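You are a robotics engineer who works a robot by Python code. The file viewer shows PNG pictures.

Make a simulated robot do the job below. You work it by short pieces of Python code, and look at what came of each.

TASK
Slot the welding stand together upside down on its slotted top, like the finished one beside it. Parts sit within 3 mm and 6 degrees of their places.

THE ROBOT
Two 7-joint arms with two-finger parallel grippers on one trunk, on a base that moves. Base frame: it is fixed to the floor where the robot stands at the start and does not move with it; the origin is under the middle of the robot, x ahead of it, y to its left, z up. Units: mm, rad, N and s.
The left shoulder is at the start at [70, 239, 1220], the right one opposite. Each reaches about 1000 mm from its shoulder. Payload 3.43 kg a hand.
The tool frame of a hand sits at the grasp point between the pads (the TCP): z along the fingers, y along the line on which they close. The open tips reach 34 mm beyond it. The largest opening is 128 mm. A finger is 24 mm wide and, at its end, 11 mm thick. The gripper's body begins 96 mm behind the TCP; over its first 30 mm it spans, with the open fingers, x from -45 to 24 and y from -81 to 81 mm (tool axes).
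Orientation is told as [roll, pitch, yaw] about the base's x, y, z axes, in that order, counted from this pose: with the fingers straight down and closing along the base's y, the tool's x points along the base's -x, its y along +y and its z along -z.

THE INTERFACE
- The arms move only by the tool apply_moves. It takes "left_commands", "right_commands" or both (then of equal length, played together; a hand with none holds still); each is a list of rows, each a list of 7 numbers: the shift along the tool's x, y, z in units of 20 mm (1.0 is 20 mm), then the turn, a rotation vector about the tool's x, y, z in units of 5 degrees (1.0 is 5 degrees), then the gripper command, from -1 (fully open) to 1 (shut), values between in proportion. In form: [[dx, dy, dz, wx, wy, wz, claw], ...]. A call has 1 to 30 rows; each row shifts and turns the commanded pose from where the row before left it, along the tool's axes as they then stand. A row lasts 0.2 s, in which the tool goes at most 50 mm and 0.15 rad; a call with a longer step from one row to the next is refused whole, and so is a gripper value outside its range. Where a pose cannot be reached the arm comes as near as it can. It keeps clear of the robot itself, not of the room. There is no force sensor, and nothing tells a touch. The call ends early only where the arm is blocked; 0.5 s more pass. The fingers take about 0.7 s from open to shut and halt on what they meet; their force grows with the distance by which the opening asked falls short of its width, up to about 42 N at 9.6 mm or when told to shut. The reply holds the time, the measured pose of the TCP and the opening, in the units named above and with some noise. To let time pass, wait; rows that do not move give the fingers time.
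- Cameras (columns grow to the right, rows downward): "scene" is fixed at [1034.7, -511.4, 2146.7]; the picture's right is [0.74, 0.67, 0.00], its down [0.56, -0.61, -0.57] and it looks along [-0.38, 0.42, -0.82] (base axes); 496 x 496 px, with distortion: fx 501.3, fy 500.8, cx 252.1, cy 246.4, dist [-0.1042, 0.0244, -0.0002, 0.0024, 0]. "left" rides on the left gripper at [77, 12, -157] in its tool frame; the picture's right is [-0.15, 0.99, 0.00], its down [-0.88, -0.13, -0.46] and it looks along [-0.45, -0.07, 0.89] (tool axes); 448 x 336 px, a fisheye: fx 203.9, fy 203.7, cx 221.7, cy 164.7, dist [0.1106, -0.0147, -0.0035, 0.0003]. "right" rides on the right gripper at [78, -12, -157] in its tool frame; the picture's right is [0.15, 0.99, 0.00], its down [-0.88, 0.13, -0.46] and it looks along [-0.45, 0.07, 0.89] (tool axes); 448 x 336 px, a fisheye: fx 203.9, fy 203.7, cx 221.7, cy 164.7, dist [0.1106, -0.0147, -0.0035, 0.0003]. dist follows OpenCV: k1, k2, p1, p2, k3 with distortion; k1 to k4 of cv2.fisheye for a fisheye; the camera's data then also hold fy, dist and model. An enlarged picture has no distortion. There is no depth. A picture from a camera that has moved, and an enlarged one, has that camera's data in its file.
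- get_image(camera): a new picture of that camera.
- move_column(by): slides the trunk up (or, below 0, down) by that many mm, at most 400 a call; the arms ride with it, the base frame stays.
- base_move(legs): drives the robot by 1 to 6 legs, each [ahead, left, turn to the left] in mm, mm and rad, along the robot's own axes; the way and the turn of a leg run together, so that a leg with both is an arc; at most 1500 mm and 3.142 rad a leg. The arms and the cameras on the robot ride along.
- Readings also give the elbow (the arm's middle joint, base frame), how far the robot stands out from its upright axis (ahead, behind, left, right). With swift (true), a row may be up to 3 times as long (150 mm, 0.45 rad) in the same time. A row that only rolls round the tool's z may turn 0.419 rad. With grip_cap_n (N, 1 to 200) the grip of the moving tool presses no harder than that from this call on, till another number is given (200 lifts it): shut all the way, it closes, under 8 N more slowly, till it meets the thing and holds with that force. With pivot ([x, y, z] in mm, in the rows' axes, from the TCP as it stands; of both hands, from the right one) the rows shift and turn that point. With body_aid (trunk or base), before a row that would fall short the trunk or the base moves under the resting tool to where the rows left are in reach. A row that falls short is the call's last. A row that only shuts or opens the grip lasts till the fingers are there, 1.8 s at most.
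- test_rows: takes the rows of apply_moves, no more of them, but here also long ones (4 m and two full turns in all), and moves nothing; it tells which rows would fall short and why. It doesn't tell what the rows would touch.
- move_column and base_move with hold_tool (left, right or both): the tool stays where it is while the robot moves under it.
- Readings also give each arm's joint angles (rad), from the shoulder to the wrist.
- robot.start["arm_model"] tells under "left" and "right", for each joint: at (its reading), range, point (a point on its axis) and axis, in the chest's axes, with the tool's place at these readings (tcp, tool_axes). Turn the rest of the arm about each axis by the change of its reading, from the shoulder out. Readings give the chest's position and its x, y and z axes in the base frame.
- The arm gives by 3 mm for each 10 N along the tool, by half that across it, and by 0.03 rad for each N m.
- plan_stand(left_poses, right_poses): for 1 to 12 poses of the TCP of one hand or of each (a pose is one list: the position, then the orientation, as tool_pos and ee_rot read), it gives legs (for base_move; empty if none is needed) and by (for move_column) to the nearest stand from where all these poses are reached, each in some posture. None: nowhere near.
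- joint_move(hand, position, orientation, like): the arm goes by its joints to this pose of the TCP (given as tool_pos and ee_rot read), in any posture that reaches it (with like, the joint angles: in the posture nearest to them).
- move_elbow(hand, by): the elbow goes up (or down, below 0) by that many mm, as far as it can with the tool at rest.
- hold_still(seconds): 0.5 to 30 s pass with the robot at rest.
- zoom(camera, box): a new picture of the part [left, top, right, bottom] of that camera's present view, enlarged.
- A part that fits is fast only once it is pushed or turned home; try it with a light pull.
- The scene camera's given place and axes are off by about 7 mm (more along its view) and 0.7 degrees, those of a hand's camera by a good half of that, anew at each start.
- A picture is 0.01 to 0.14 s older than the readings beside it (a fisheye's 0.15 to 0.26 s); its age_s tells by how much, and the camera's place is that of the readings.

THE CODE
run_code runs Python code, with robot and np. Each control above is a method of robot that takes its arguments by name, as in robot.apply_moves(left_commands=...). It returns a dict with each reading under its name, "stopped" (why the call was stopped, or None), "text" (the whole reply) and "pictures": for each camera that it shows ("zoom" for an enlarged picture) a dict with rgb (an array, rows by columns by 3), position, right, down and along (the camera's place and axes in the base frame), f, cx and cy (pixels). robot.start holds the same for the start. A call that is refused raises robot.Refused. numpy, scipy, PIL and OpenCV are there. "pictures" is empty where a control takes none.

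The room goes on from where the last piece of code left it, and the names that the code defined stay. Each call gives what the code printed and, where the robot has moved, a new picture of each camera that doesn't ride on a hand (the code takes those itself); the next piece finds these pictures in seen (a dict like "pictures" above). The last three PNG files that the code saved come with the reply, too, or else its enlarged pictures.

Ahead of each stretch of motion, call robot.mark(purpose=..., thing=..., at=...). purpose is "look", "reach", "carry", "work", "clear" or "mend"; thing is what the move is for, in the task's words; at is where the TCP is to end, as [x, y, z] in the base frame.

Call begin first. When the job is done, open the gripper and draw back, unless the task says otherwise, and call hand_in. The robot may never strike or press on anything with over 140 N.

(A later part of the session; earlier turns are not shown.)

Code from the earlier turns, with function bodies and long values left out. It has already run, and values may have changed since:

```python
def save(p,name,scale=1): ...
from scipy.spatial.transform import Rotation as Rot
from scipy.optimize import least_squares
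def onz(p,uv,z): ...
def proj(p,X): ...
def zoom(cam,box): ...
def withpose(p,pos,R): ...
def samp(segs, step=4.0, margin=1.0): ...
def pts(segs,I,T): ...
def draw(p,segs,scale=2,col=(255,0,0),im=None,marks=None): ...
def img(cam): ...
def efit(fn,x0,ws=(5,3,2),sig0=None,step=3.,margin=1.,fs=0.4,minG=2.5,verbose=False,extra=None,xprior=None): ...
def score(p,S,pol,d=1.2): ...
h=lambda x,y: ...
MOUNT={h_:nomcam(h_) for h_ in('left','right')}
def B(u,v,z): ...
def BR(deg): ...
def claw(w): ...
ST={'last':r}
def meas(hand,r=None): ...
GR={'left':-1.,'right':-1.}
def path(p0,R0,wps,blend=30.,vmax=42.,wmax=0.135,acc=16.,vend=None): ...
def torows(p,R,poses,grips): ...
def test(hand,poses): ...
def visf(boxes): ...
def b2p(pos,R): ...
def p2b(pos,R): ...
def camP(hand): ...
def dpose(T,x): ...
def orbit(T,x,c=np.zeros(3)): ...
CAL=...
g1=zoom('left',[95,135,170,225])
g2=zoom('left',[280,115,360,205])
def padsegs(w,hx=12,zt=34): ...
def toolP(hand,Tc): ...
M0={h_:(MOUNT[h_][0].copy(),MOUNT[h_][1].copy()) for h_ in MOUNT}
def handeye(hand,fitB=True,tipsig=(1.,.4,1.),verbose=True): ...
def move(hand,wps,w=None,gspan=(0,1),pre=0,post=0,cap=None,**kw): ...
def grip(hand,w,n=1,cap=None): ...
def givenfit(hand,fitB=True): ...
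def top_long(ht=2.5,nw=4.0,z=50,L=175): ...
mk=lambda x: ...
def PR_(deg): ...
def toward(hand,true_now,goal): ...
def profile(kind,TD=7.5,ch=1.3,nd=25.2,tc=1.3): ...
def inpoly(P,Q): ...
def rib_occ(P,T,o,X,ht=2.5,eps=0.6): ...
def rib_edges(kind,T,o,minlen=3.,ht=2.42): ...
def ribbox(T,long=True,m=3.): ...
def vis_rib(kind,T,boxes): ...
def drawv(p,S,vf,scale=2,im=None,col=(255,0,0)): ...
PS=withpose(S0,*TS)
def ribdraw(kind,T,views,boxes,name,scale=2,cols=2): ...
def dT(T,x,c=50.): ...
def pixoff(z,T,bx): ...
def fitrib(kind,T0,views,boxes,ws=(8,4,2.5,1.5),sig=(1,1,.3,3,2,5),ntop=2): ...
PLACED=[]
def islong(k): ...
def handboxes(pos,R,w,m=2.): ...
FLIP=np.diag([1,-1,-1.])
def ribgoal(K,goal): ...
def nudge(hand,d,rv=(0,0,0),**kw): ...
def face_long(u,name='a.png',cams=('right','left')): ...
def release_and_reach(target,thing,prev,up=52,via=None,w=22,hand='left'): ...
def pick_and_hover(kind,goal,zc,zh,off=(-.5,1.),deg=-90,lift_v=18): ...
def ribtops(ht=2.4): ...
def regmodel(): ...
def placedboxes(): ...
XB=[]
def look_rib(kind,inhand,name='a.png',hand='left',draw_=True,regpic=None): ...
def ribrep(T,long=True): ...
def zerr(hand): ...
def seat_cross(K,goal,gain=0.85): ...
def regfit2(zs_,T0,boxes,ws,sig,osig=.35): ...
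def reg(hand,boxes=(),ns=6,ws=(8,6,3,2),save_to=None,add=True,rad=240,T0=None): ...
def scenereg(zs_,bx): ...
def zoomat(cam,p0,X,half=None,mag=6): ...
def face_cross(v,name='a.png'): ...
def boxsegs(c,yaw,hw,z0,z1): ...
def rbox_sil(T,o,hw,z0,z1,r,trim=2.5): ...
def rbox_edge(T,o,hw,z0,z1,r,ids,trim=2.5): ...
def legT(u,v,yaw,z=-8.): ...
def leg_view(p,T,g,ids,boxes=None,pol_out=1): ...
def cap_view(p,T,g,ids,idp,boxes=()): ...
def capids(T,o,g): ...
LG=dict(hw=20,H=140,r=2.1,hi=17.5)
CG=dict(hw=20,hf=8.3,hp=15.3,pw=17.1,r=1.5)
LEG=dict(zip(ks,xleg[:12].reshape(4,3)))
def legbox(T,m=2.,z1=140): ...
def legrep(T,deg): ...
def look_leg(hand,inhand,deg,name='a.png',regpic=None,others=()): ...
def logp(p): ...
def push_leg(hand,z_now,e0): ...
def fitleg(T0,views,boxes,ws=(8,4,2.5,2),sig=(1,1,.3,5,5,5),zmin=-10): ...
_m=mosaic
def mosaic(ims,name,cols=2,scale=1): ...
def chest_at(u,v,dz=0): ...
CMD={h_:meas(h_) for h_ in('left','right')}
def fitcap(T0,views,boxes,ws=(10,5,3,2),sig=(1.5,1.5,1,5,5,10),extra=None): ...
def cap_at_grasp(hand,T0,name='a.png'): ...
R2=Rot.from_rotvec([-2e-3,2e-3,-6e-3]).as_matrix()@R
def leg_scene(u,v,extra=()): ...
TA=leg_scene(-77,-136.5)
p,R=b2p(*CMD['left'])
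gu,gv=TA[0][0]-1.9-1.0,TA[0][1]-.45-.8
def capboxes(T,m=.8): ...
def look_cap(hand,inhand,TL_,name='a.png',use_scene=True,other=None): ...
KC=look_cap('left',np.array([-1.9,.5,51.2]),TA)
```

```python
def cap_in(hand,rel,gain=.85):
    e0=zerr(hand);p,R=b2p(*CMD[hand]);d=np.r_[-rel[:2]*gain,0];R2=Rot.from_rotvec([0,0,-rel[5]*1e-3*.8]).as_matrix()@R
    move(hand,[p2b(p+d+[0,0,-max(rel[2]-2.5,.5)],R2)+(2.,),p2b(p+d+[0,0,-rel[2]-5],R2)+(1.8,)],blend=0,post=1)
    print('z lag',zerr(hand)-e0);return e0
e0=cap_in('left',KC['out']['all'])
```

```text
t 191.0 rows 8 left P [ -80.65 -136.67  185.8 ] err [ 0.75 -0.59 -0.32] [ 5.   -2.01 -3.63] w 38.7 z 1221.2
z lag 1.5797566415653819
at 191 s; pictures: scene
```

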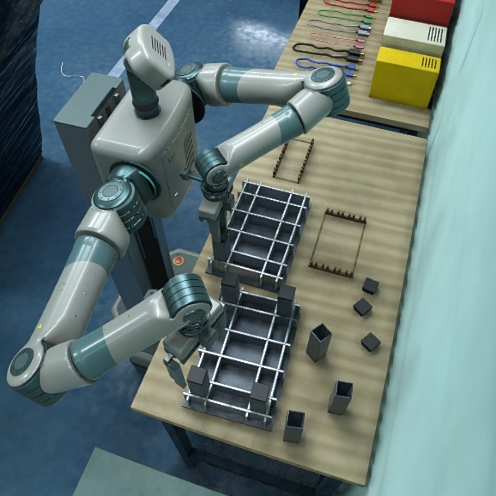

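```python
KC=look_cap('left',np.array([-1.6,.47,50.6]),TA)
```

```text
reg left n [305, 135, 107, 71, 307, 213] mad [0.12 0.15 0.07 0.12 0.12 0.1 ] sd [0.02 0.04 0.1  0.5  0.31 0.1 ] 
  tool [ -78.54 -136.75  187.  ] d [ 2.11 -0.08  1.19] [0.43 0.95 0.9 ] 
  off [[0.22, -0.26], [0.01, -0.23], [0.0, 0.0], [-0.0, 0.0], [0.26, 0.12], [0.16, -0.32], [0.55, -0.01], [-0.13, -0.6], [0.0, -0.0], [-0.01, -0.06]]
scene reg [ 0.02 -0.    0.25  0.01  0.03 -0.67] [356, 1283] [0.12 0.08]
  hand leg top [ -77.53 -136.17  140.  ] [114] [0.16] cap-leg [ 0.67  0.12 -3.68  3.22 -0.91  0.91] [38] [0.15]
 scene leg top [ -77.09 -136.28  140.  ] [106] [0.28] cap-leg [-1.74  0.53 -3.53  6.01 -1.55  0.88] [11] [0.07]
   all leg top [ -77.23 -136.15  140.  ] [114, 106] [0.11 0.2 ] cap-leg [ 0.35  0.15 -3.57  4.83 -3.93  4.5 ] [37, 14] [0.17 0.42]
in hand [-1.6   0.49 50.57]
at 191 s; pictures: a.png
```

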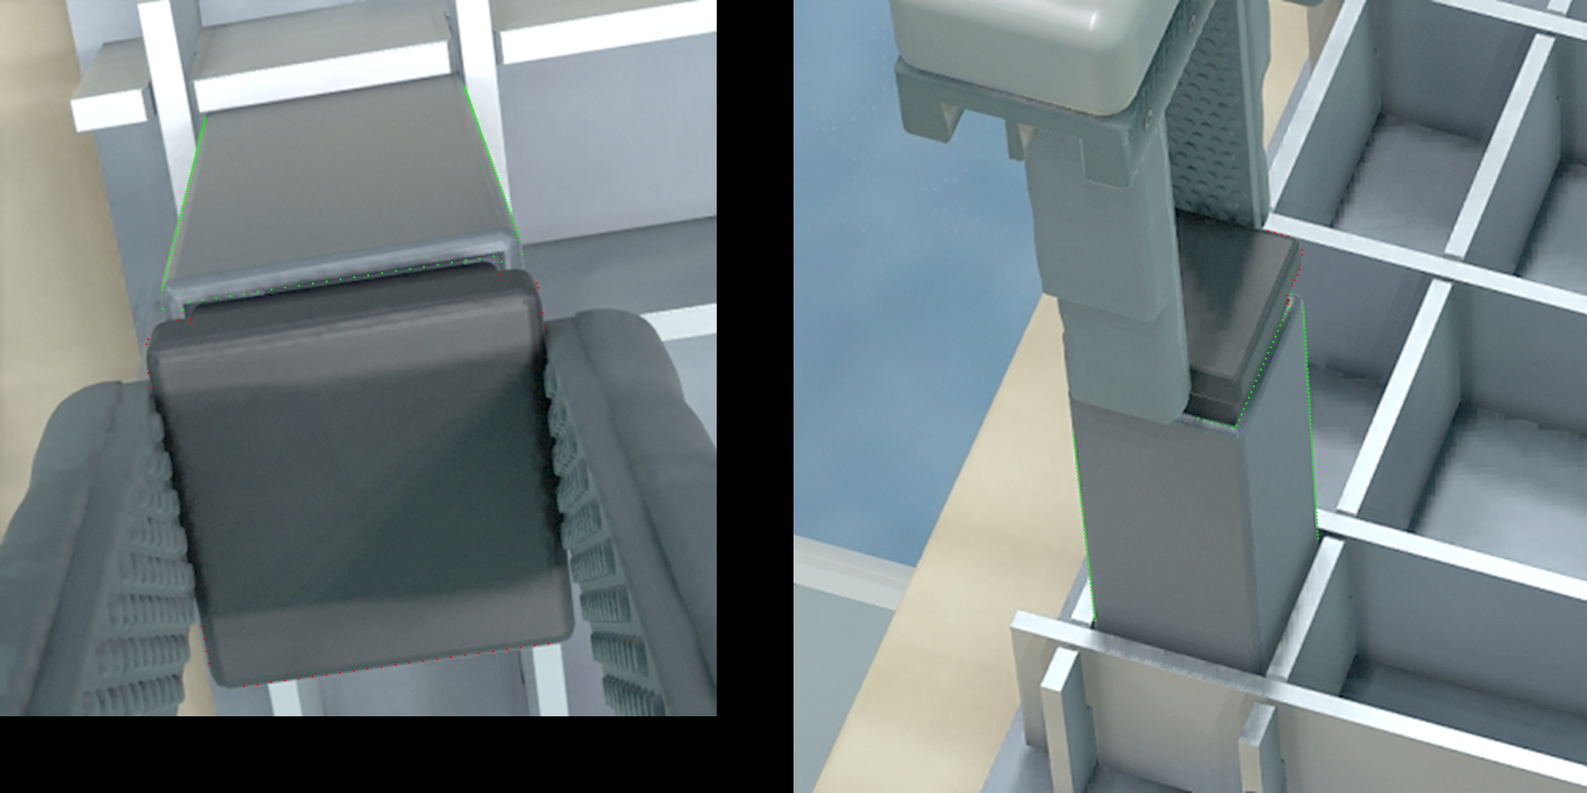

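```python
r=nudge('left',[-.1,0,-15.5],vmax=3.5,post=3)
KC=look_cap('left',np.array([-1.6,.47,50.6]),TA)
```

```text
t 192.7 rows 8 left P [ -81.98 -137.17  177.2 ] err [-0.47 -1.09  6.58] [ 3.   -2.01 -3.63] w 38.7 z 1221.3
reg left n [290, 129, 103, 66, 283, 209] mad [0.14 0.14 0.07 0.13 0.13 0.09] sd [0.02 0.04 0.1  0.49 0.32 0.11] 
  tool [ -78.85 -136.56  176.41] d [ 3.13  0.61 -0.79] [-0.24  2.21  1.15] 
  off [[0.27, -0.26], [0.06, -0.2], [-0.0, -0.0], [-0.0, -0.0], [0.31, 0.15], [0.19, -0.3], [0.62, 0.01], [0.0, -0.61], [-0.0, 0.0], [0.04, -0.04]]
scene reg [ 0.   -0.05  0.34 -0.13 -0.06 -0.83] [343, 1266] [0.23 0.1 ]
  hand leg top [ -77.53 -136.11  140.  ] [103] [0.15] cap-leg [  0.31   0.13 -14.31   0.93   0.4    1.79] [37] [0.14]
 scene leg top [ -76.95 -136.6   140.  ] [98] [0.26] cap-leg [  0.35   1.14 -14.17   3.34  -0.31   2.93] [7] [0.11]
   all leg top [ -77.23 -136.15  140.  ] [102, 97] [0.12 0.2 ] cap-leg [  0.38   0.08 -15.02   1.37  -0.1    8.48] [37, 8] [0.15 0.22]
in hand [-2.02  0.35 51.44]
at 193 s; pictures: scene, a.png
```

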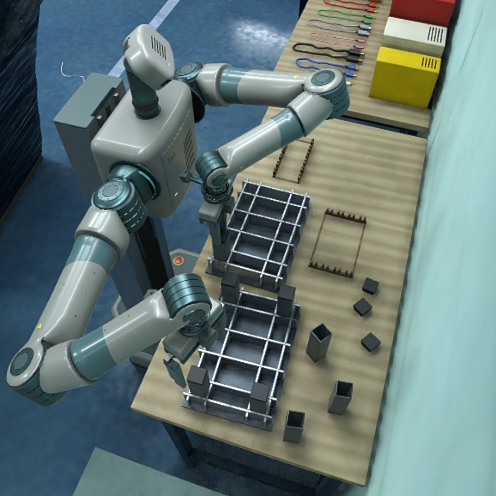

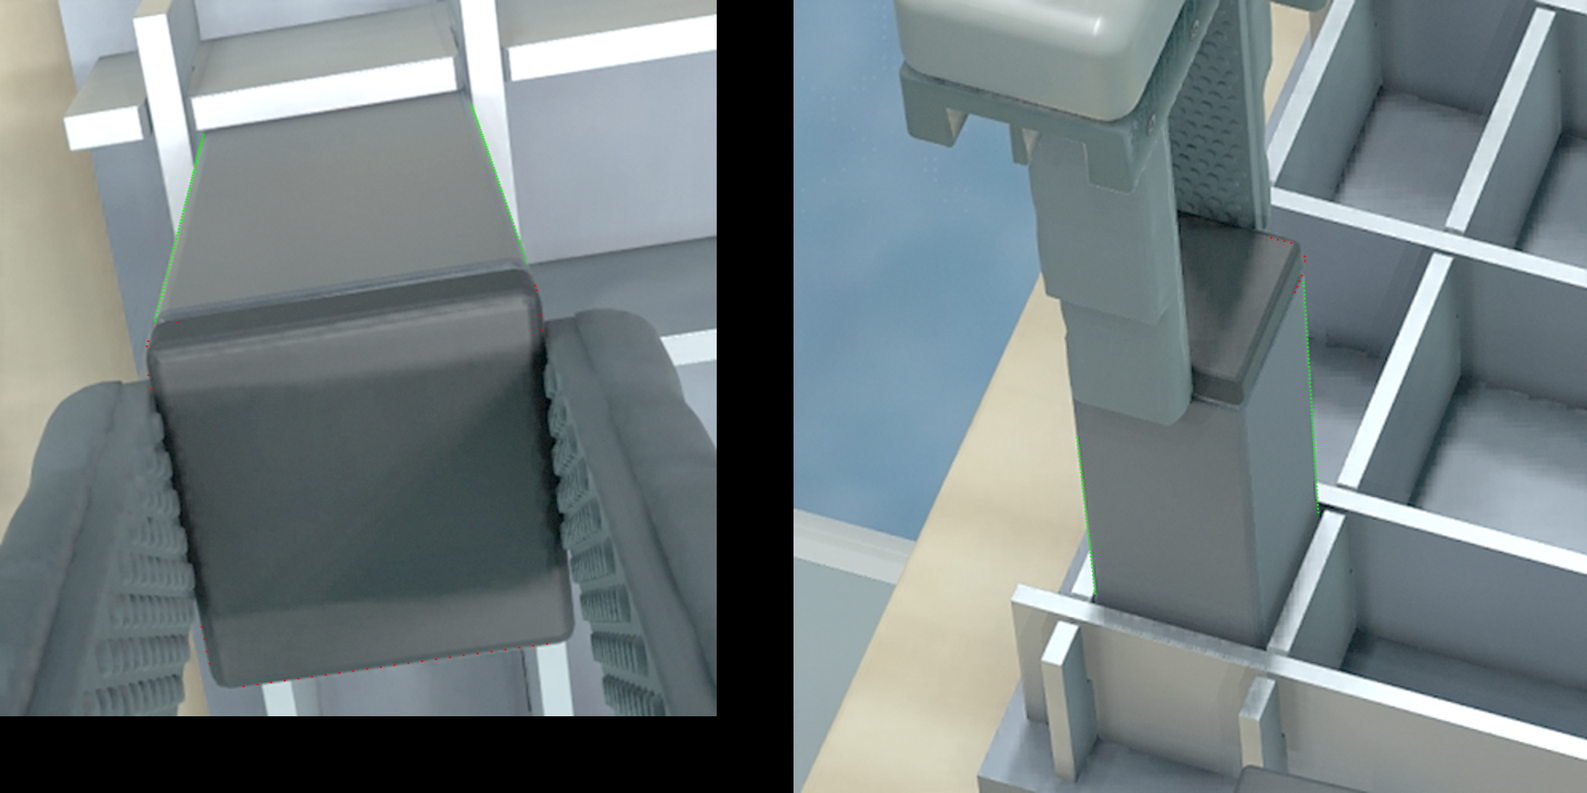

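```python
tl=lambda p:withpose(p,*MOUNT['left'])
print(onz(tl(g1),[h(738,96),h(797,286)],34),onz(tl(g2),[h(103,137),h(103,343)],34))
g3=zoom('right',[90,115,170,205]);g4=zoom('right',[275,135,350,225])
mosaic([draw(withpose(z,*MOUNT['right']),padsegs(130),2) for z in(g3,g4)],'a.png')
```

```text
[[ 11.89 -64.61  34.  ]
 [-11.83 -64.71  34.  ]] [[ 11.43  65.28  34.  ]
 [-12.69  65.42  34.  ]]
at 193 s; pictures: a.png
```

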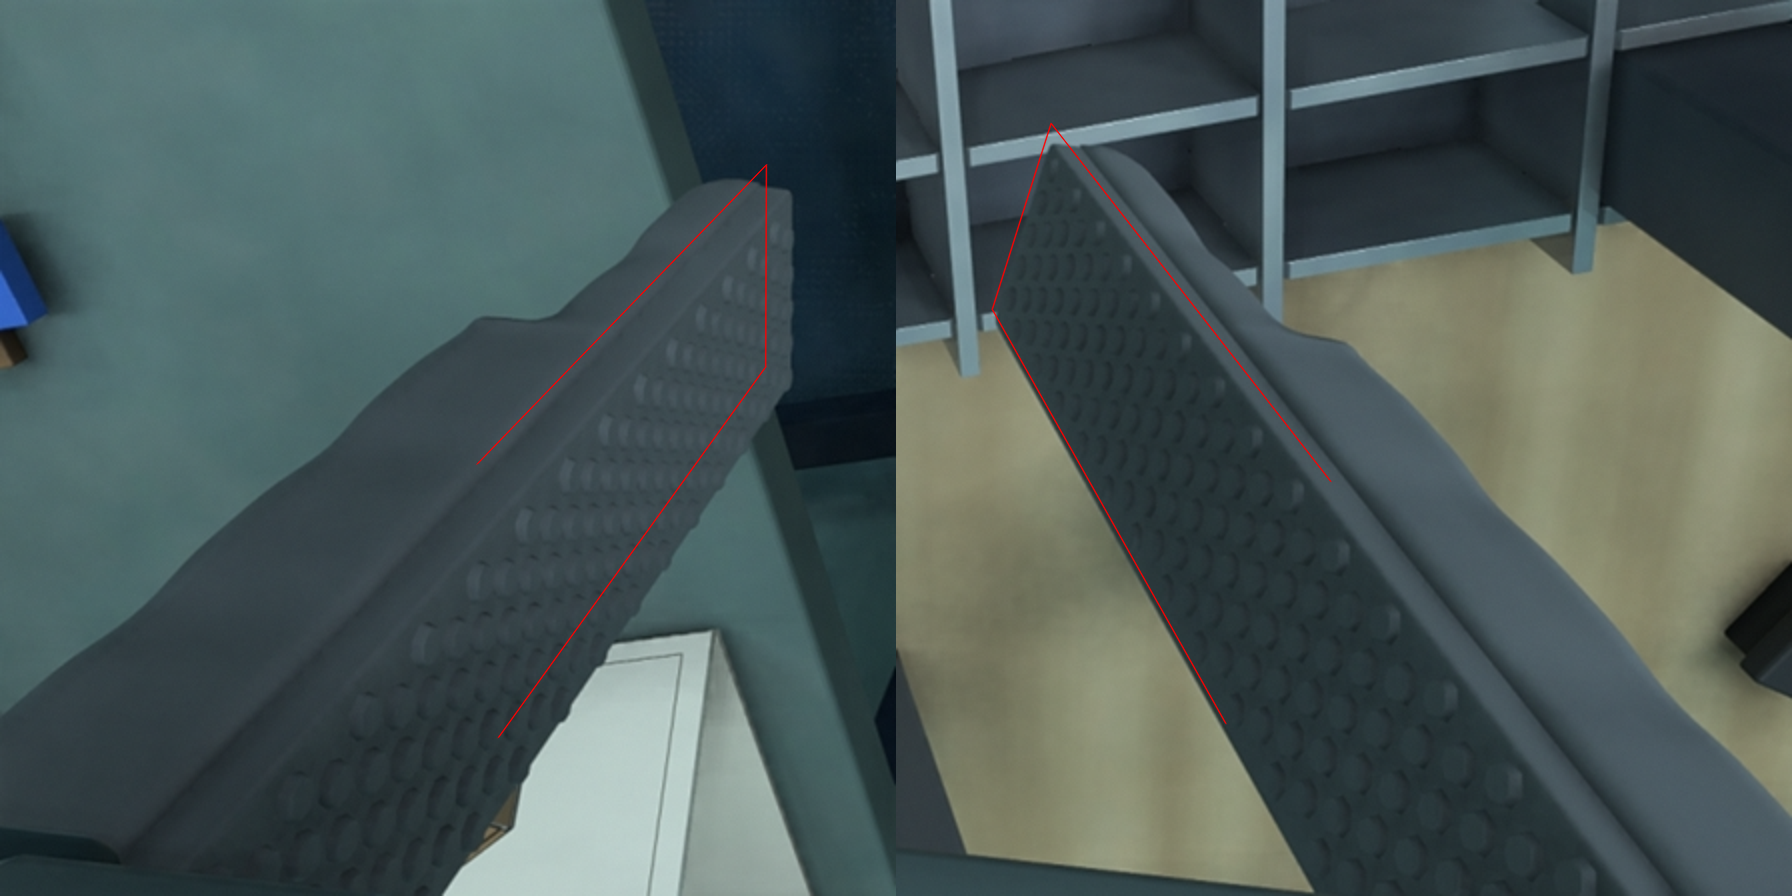

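```python
obs=[(g3,h(791,191),[11.7,-65,34]),(g3,h(791,385),[-12.2,-65,34]),(g4,h(157,146),[11.7,65,34]),(g4,h(100,325),[-12.2,65,34])]
o=least_squares(lambda x:np.concatenate([proj(withpose(z,MOUNT['right'][0]+x,MOUNT['right'][1]),X)[0]-uv for z,uv,X in obs]),np.zeros(3));print(o.x,o.fun)
MOUNT['right']=(MOUNT['right'][0]+o.x,MOUNT['right'][1]);M0['right']=MOUNT['right'];CAL['right']=[]
def rows_for(hand,wps,w=None,gspan=(0,1),**kw):
    p,R=CMD[hand];ps=path(p,R,wps,**kw);g0=GR[hand];g1=g0 if w is None else claw(w)
    gs=[g0+(g1-g0)*float(np.clip((f-gspan[0])/max(gspan[1]-gspan[0],1e-6),0,1)) for _,_,f in ps]
    return torows(p,R,ps,gs),(ps[-1][0],ps[-1][1]),g1
def move2(L,Rr,post=0,delay=0):
    a,b=L[0],[[0.]*6+[GR['right']]]*delay+Rr[0];n=max(len(a),len(b)+post)
    a=a+[[0.]*6+[L[2]]]*(n-len(a));b=b+[[0.]*6+[Rr[2]]]*(n-len(b))
    for i in range(0,n,30):
        r=robot.apply_moves(left_commands=a[i:i+30],right_commands=b[i:i+30]);ST['last']=r
        if r['stopped'] or 'short' in r['text']:
            print('!!',r['text'])
            for h_ in CMD: CMD[h_]=meas(h_)
            GR['left'],GR['right']=L[2],Rr[2];return r
    CMD['left'],CMD['right']=L[1],Rr[1];GR['left'],GR['right']=L[2],Rr[2]
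    for h_ in CMD: print('t',r['time_s'],h_,b2p(*meas(h_))[0],'err',b2p(*meas(h_))[0]-b2p(*CMD[h_])[0],r[h_+'_width'],r[h_+'_joint angles'])
    return r
def unload_open(hand,up,w):
    R=CMD[hand][1];d=R.T@[0,0,up]/20.
    r=robot.apply_moves(**{hand+'_commands':[[*map(float,d),0,0,0,GR[hand]],[0.]*6+[claw(w)]]});ST['last']=r
    CMD[hand]=(CMD[hand][0]+[0,0,up],R);GR[hand]=claw(w);print('open',r[hand+'_width'],b2p(*meas(hand))[0]);return r
tt=test('left',[(B(-77,-137,215),BR(0)),(B(110,60,215),BR(0)),(B(110,250,215),BR(0)),(B(70,370,200),BR(0))]);print(tt);assert 'every row' in tt
robot.mark(purpose='clear',thing='cap',at=B(70,370,200).tolist())
unload_open('left',6,60)
p,R=CMD['left'];u,v,a=LEG['L2'];a-=90
Lr=rows_for('left',[(p+[0,0,36],R,18),(B(110,60,215),BR(0)),(B(110,250,215),BR(0)),(B(70,370,200),BR(0))],blend=[14,80,55])
Rr=rows_for('right',[(B(u,v,215),BR(a)),(B(u,v,186),BR(a),14)],w=62,blend=20)
robot.mark(purpose='reach',thing='leg',at=B(u,v,135).tolist())
r=move2(Lr,Rr,post=4,delay=3)
save(img('right'),'a.png',2);save(img('left'),'b.png',2)
```

```text
[ 3.17 -2.15 -2.64] [ 0.54 -0.28 -0.46  0.74  0.1  -0.66 -0.22  0.23]
every row is in reach
open 59.4 [ -80.89 -136.46  176.7 ]
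t 198.8 left [ 71.45 367.11 200.8 ] err [ 1.45 -2.89  0.8 ] 59.4 [1.778, 1.358, -1.59, 2.292, 1.721, -1.681, 0.935]
t 198.8 right [ 260.61 -327.57  186.1 ] err [-1.16  2.1   0.1 ] 62.0 [1.513, 0.846, -1.34, 1.775, -1.573, 1.761, -1.58]
at 199 s; pictures: scene, a.png, b.png
```

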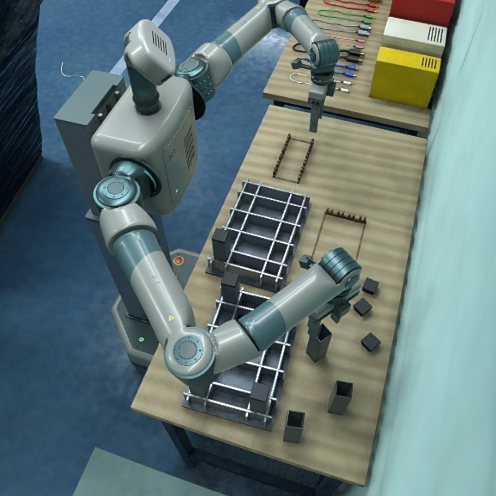

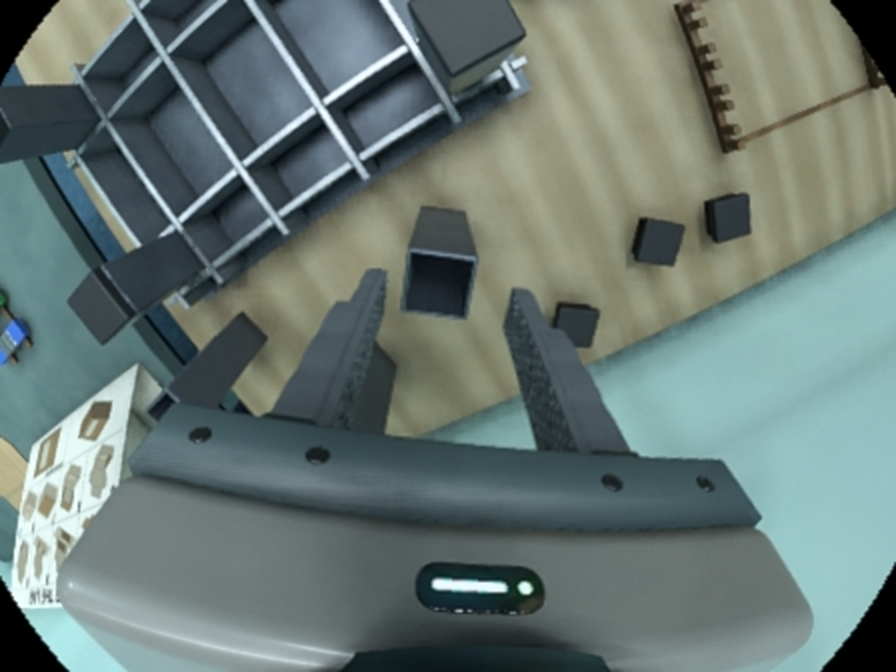

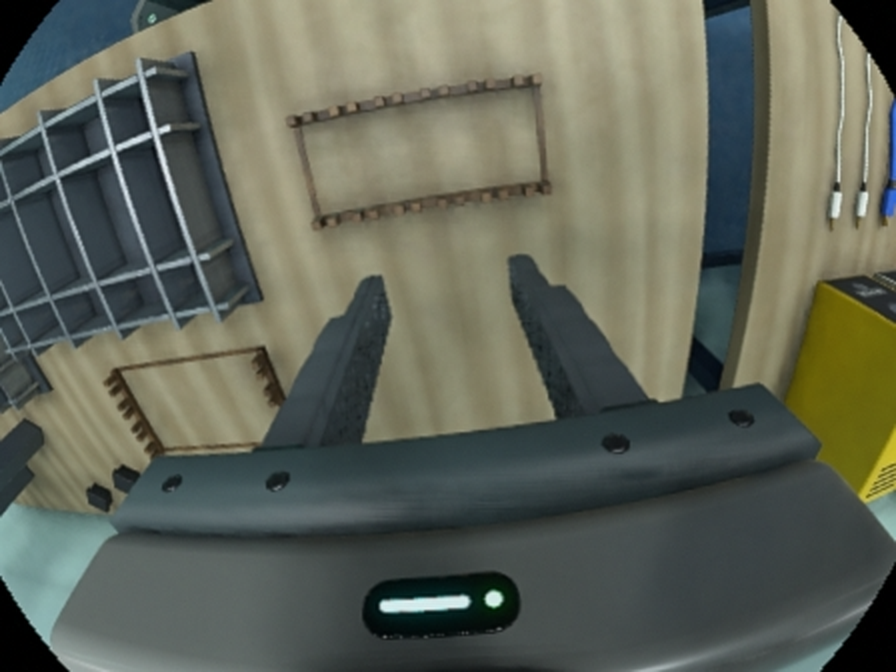

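```python
def leg_at_grasp(hand,T0,name='a.png'):
    Tc=camP(hand);I=withpose(img(hand),*Tc);m=b2p(*meas(hand));hb=handboxes(*m,ST['last'][hand+'_width'])
    z=withpose(zoomat(hand,I,[T0[0]+T0[1]@[20,0,0],T0[0]+T0[1]@[-22,0,140]]),*Tc)
    T,info,IDs=fitleg(T0,[z],hb,ws=(24,12,6,3,2),sig=(3,3,1,8,8,15));top=T[0]+T[1]@[0,0,140]
    print('leg top',top,'in tool',m[1].T@(top-m[0]),'tilt',Rot.from_matrix(T[1]@T0[1].T).as_rotvec()*1e3,'rel',Rot.from_matrix((m[1]@FLIP).T@T[1]).as_rotvec()*1e3,info['n'],np.round(info['mad'],2))
    v=leg_view(z,T,LG,IDs[0],hb);save(drawv(z,v[1],v[3],1),name);return top,T
top,T=leg_at_grasp('right',legT(u,v,a+180))
print(test('right',[(B(*s_[:3]),BR(s_[3])) for s_ in[(262,-330,135,-36.4),(262,-330,215,-36.4),(230,-100,215,-15),(77,137,215,0),(77,137,137,0),(77,137,215,0),(348,-457,215,7),(348,-457,135,7),(300,-200,215,7),(150,0,215,0),(-77,137,215,0),(-77,137,137,0),(-77,137,215,0)]]))
```

```text
leg top [ 259.12 -332.5   128.87] in tool [-1.85 -4.74 57.24] tilt [ 1.52  0.33 -1.73] rel [-3.02  0.83 -0.96] [354] [0.26]
every row is in reach
at 199 s; pictures: scene, a.png
```

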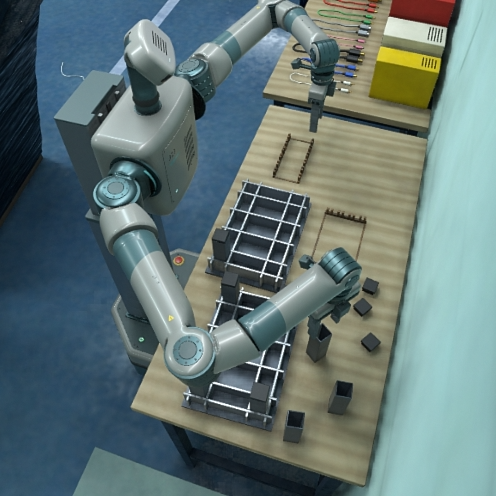

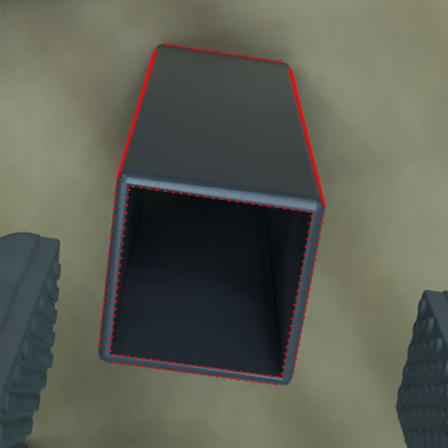

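```python
def down_on(hand,top,depth=2.,dyaw=0.):
    m=b2p(*meas(hand));p,R=b2p(*CMD[hand]);d=top+[0,0,depth]-m[0];R2=Rot.from_rotvec([0,0,dyaw*1e-3]).as_matrix()@R
    return move(hand,[p2b(p+[d[0],d[1],-12],R2),p2b(p+d,R2)],vmax=15,blend=5,post=1)
r=down_on('right',top,dyaw=-1)
grip('right',0)
robot.mark(purpose='carry',thing='leg',at=B(77,137,142).tolist())
p,R=b2p(*CMD['right'])
r=move('right',[p2b(np.r_[p[:2],215],R)+(20,),(B(235,-130,217),BR(-18)),(B(76,135.5,217),BR(0)),(B(76,135.5,198),BR(0),12)],blend=[20,70,12],post=4,vmax=38,acc=12)
save(img('right'),'a.png',2);save(img('left'),'b.png',2)
```

```text
t 200.3 rows 6 right P [ 259.56 -335.67  131.5 ] err [-0.72 -1.06  0.73] [-0.42  2.8   0.23] w 62.0 z 1223.3
t 201.5 grip 39.6 P [ 259.23 -335.19  131.5 ] err [-1.05 -0.58  0.73] [-2.03  3.99  0.23] None
t 207.6 rows 26 right P [ 75.48 135.05 198.2 ] err [-0.52 -0.45  0.2 ] [-5.  -4.  -0.6] w 39.6 z 1221.7
at 208 s; pictures: scene, a.png, b.png
```

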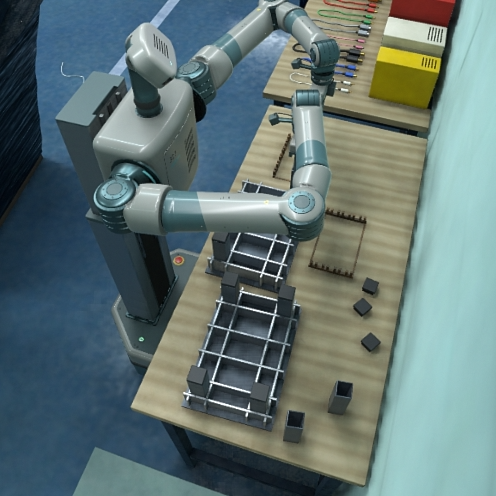

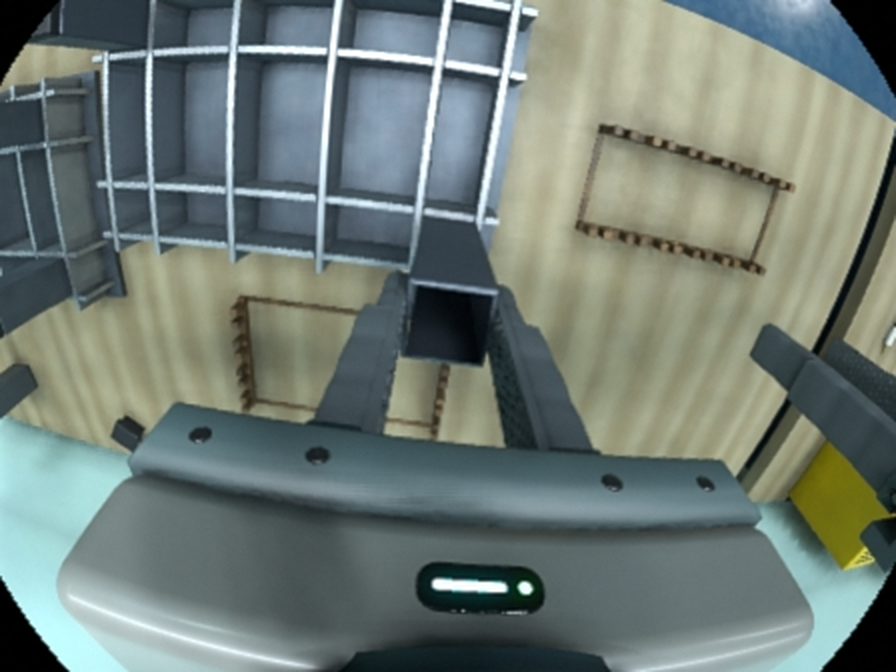

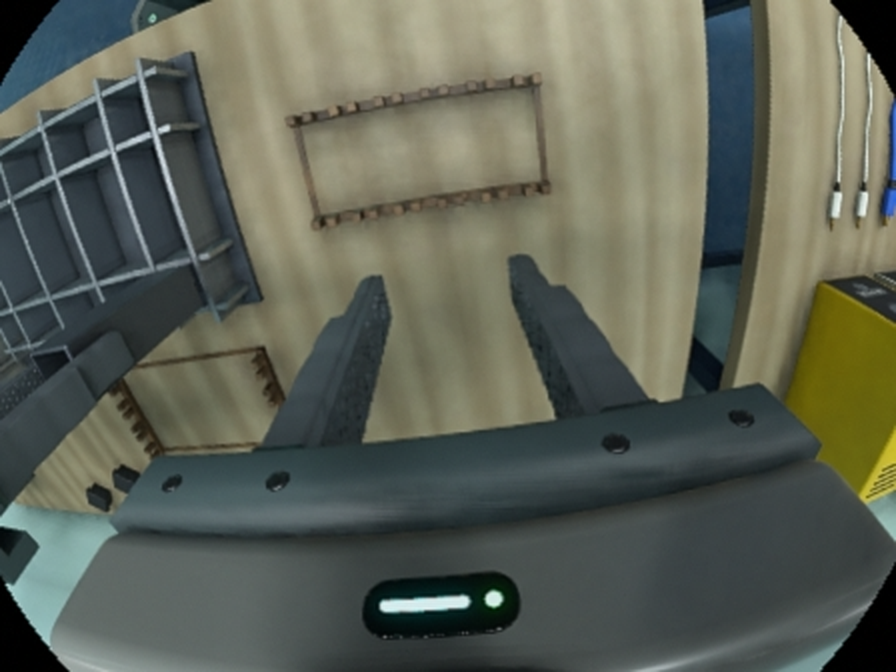

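```python
def coarseT(hand,boxes,rng_=7.,zr=(-3,0,3)):
    I=img(hand);T0=camP(hand);m=b2p(*meas(hand));S=ribtops();bx=handboxes(*m,ST['last'][hand+'_width'])+list(boxes)+XB
    p0=withpose(I,*T0);X=pts(S,*samp(S,10,1));X=X[visf(bx)(p0,X)];d=np.linalg.norm(X[:,:2]-T0[0][:2],axis=1);X=X[d<np.percentile(d,45)]
    uv=proj(p0,X);ok=(uv[:,0]>0)&(uv[:,0]<448)&(uv[:,1]>0)&(uv[:,1]<336);z=zoomat(hand,p0,X[ok]);pol=-np.ones(len(S))
    best=max((score(withpose(z,*orbit(T0,[dx,dy,dz,0,0,0])),S,pol,1.5),dx,dy,dz) for dx in np.arange(-rng_,rng_+.1,1.) for dy in np.arange(-rng_,rng_+.1,1.) for dz in zr)
    print('coarse',best);return orbit(T0,[*best[1:],0,0,0])
def otherhand(hand): return 'left' if hand=='right' else 'right'
def look_leg(hand,inhand,deg,name='a.png',regpic=None,use_scene=False,use_other=True,coarse=True):
    m=b2p(*meas(hand));Tg=(m[0]+m[1]@inhand,m[1]@FLIP)
    T,I,zs_=reg(hand,boxes=[legbox(Tg,5)],save_to=regpic,T0=coarseT(hand,[legbox(Tg,5)]) if coarse else None);off=ST['off']
    tp=toolP(hand,T);Tg=(tp[0]+tp[1]@inhand,tp[1]@FLIP);hb=handboxes(*tp,40)+placedboxes()+XB
    V=dict(hand=[withpose(zoomat(hand,I,[Tg[0]+Tg[1]@[x_,0,z_]]),*T) for x_,z_ in((20,10),(0,140))])
    if use_other:
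        o=otherhand(hand);bx=handboxes(*tp,40)+[legbox(Tg,4)];To,Io,_=reg(o,boxes=bx,T0=coarseT(o,bx,4,(0,)),ns=4,add=False,save_to='c.png' if regpic else None)
        V['other']=[withpose(zoomat(o,Io,[Tg[0]+[0,0,25]],half=26),*To)]
    if use_scene:
        vs=[zoomat('scene',PS,[Tg[0]+[0,0,50]])];Ts=scenereg(vs+[zoomat('scene',PS,[[0,0,25]])],hb+[legbox(Tg,4)]);V['scene']=[withpose(z,*Ts) for z in vs]
    if len(V)>1: V['all']=sum(V.values(),[])
    out={}
    for nm,vv in V.items():
        Tq,info,IDs=fitleg(Tg,vv,hb,ws=(10,5,3,2),sig=(1,1,.3,5,5,5) if nm!='all' else (1,1,1,5,5,5));out[nm]=Tq
        print('%6s'%nm,legrep(Tq,deg),info['n'],np.round(info['mad'],2))
    ih=tp[1].T@(Tq[0]-tp[0]);print('in hand',ih,Rot.from_matrix((tp[1]@FLIP).T@Tq[1]).as_rotvec()*1e3)
    ims=[]
    for p,i in zip(vv,IDs):
        p=logp(p);v=leg_view(p,Tq,LG,i,hb);im=drawv(p,v[1],v[3],2);ims.append(drawv(p,ribtops(),visf(hb+[legbox(Tq,0)]),2,im=im,col=(0,255,0)))
    _m([ims[0],ims[-1]],name,2,1)
    return dict(tool=tp,leg=Tq,out=out,V=V,hb=hb,cam=T,I=I,ih=ih,off=off)
XB[2]=legbox(TA,1.5,150)
K=look_leg('right',np.array([0,0,142.5]),0,regpic='b.png')
```

```text
coarse (np.float64(30147.79715538025), np.float64(-1.0), np.float64(3.0), 0)
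reg right n [415, 223, 176, 201, 334, 255] mad [0.17 0.14 0.26 0.12 0.13 0.16] sd [0.03 0.02 0.07 0.25 0.23 0.06] 
  tool [ 73.51 137.73 200.02] d [-1.97  2.68  1.82] [ 1.58  3.91 -0.39] 
  off [[-1.6, -0.53], [-1.9, -0.45], [-1.5, -0.48], [-1.59, -0.44], [0.0, 0.06], [-0.0, -0.44], [-0.0, 0.03], [0.0, -0.67], [-0.0, -0.18], [-0.0, -0.16]]
coarse (np.float64(46868.13779449463), np.float64(1.0), np.float64(-1.0), 0)
reg left n [280, 553, 663, 162] mad [0.19 0.22 0.17 0.14] sd [0.06 0.1  0.14 0.53 0.27 0.15] 
  tool [ 70.06 370.34 202.95] d [-0.18  0.58  2.65] [2.56 0.44 1.9 ] 
  off [[-0.75, -0.63], [-1.17, -0.49], [-0.42, -0.5], [-0.11, -0.37], [-0.0, 0.81], [0.0, -0.35], [-0.0, -0.0], [-0.19, -0.74], [-0.65, -0.28], [-0.21, -0.17]]
  hand [ 72.54 137.69  58.47   1.5    0.51   1.61] [216, 182] [0.23 0.37]
 other [ 73.82 137.38  57.64  -8.53  -4.9   -4.23] [124] [0.15]
   all [ 73.71 138.21  58.58   5.32 -10.32   6.15] [183, 178, 101] [0.45 0.37 0.34]
in hand [ -0.18   0.97 141.43] [-8.75 10.24  7.12]
at 208 s; pictures: b.png, c.png, a.png
```

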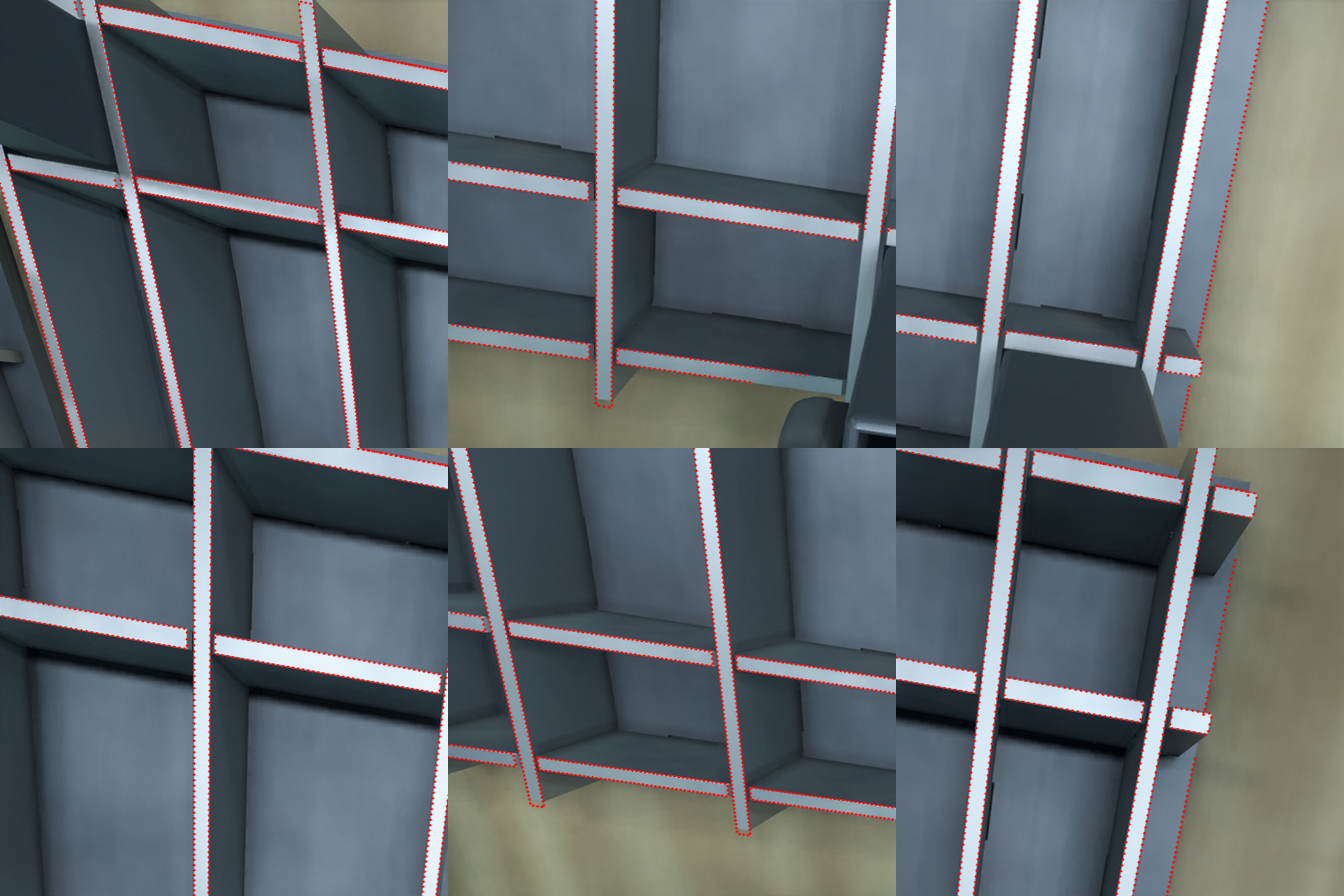

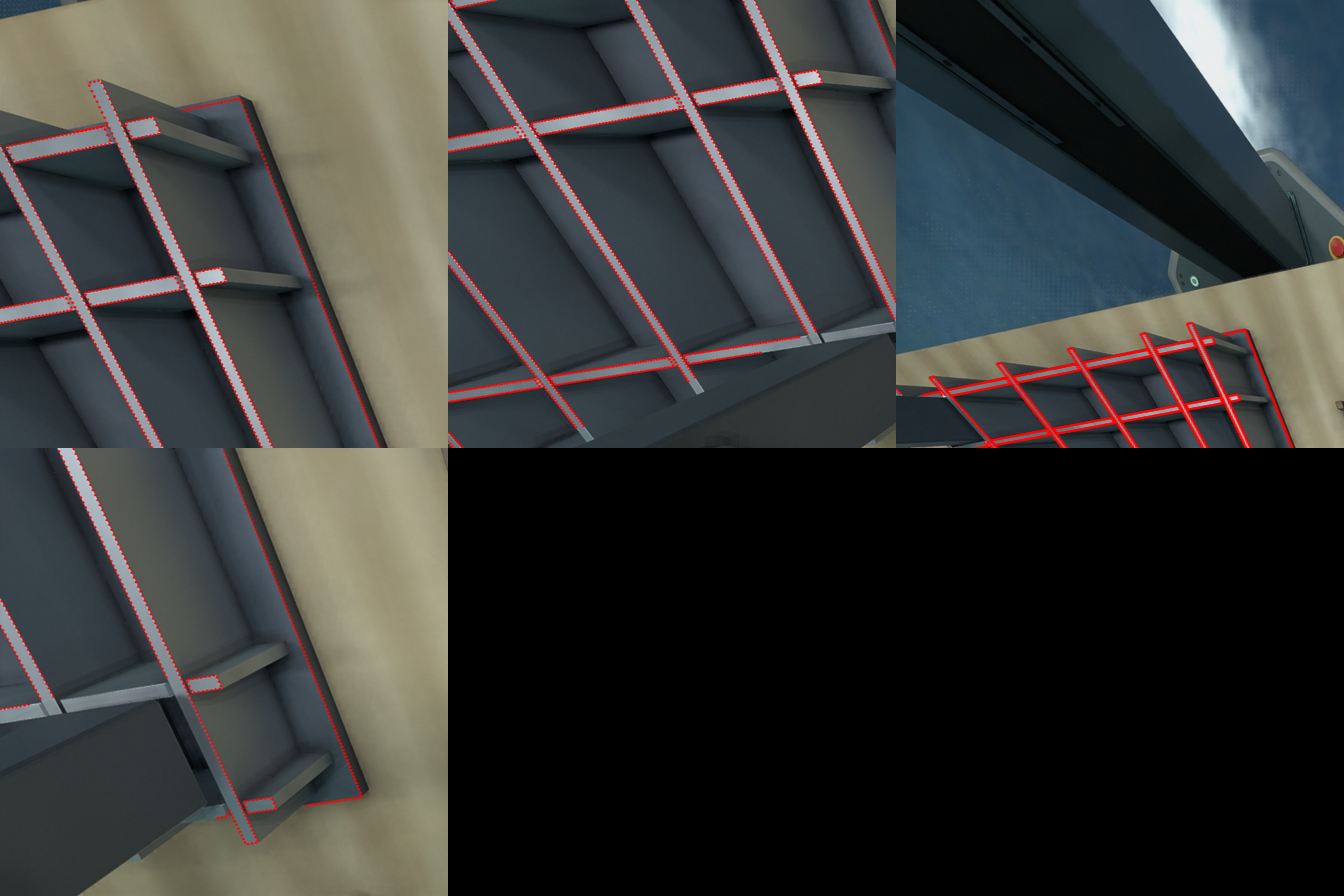

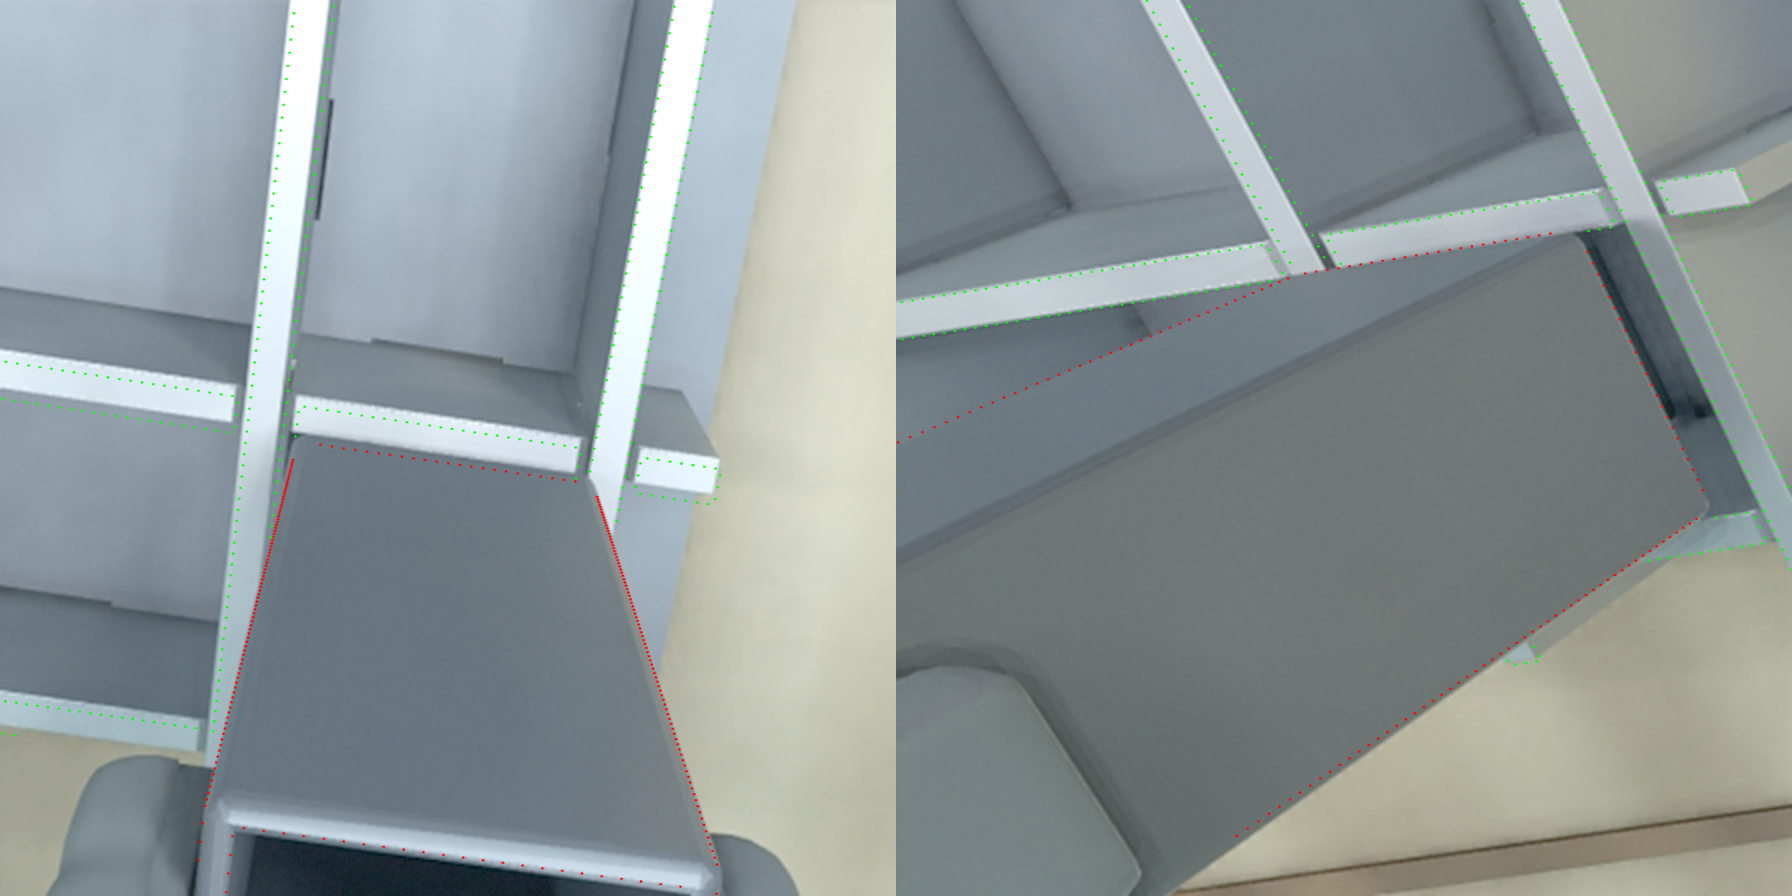

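```python
OFFS=[(.27,-.27),(.02,-.2),(.28,-.24),(.24,-.15),(.28,.18),(.17,-.27),(.5,.12),(.2,-.47),(.3,.02),(0,.06)]
NOM=[(k,(T[0].copy(),T[1])) for k,T in PLACED]
PLACED[:]=[(k,(T[0]+[o[0],o[1],0],T[1])) for (k,T),o in zip(NOM,OFFS)]
def regmodel():
    S=ribtops();return S,-np.ones(len(S))
def regfit2(zs_,T0,boxes,ws,sig,osig=0):
    S,pol=regmodel();vf=visf(boxes)
    x,info=efit(lambda x:[(withpose(z,*orbit(T0,x)),S,pol,vf) for z in zs_],np.zeros(6),ws=ws,sig0=list(sig))
    info['off']=np.zeros((0,2));info['S']=S
    return orbit(T0,x),x,info
_pts=pts
def pts(segs,I,T): return _pts(segs,I,T) if len(I) else np.zeros((0,3))
def pocket(su,sv):
    us=[T[0][0] for k,T in PLACED if islong(k) and T[0][0]*su>0];vs_=[T[0][1] for k,T in PLACED if k in('c2','c3') and T[0][1]*sv>0]
    return np.array([np.mean(us),np.mean(vs_)])
CAL['right']=[]
K=look_leg('right',np.array([0,0,142.]),0);print(pocket(1,1))
```

```text
coarse (np.float64(30353.73227596283), np.float64(-1.0), np.float64(3.0), 3)
reg right n [235, 189, 652, 145, 187, 375] mad [0.14 0.19 0.13 0.21 0.13 0.18] sd [0.01 0.01 0.01 0.14 0.22 0.05] 
  tool [ 75.13 138.11 199.79] d [-0.35  3.06  1.59] [ 0.21  2.84 -0.05] 
  off []
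coarse (np.float64(46444.97862434387), np.float64(1.0), np.float64(-1.0), 0)
reg left n [464, 278, 652, 465] mad [0.16 0.22 0.27 0.22] sd [0.02 0.05 0.04 0.15 0.21 0.11] 
  tool [ 70.79 370.3  200.93] d [0.56 0.55 0.62] [-1.28  0.19  2.27] 
  off []
  hand [ 74.31 137.91  58.2    0.53  -0.58   1.67] [215, 179] [0.22 0.33]
 other [ 74.51 137.03  56.96 -11.46  -5.22   0.29] [123] [0.14]
   all [ 74.2  137.87  58.11   0.02   0.25   2.96] [214, 177, 122] [0.39 0.42 0.37]
in hand [  1.09   0.44 141.68] [-4.82 -1.4   3.61]
[ 77.11 136.62]
at 208 s; pictures: a.png
```

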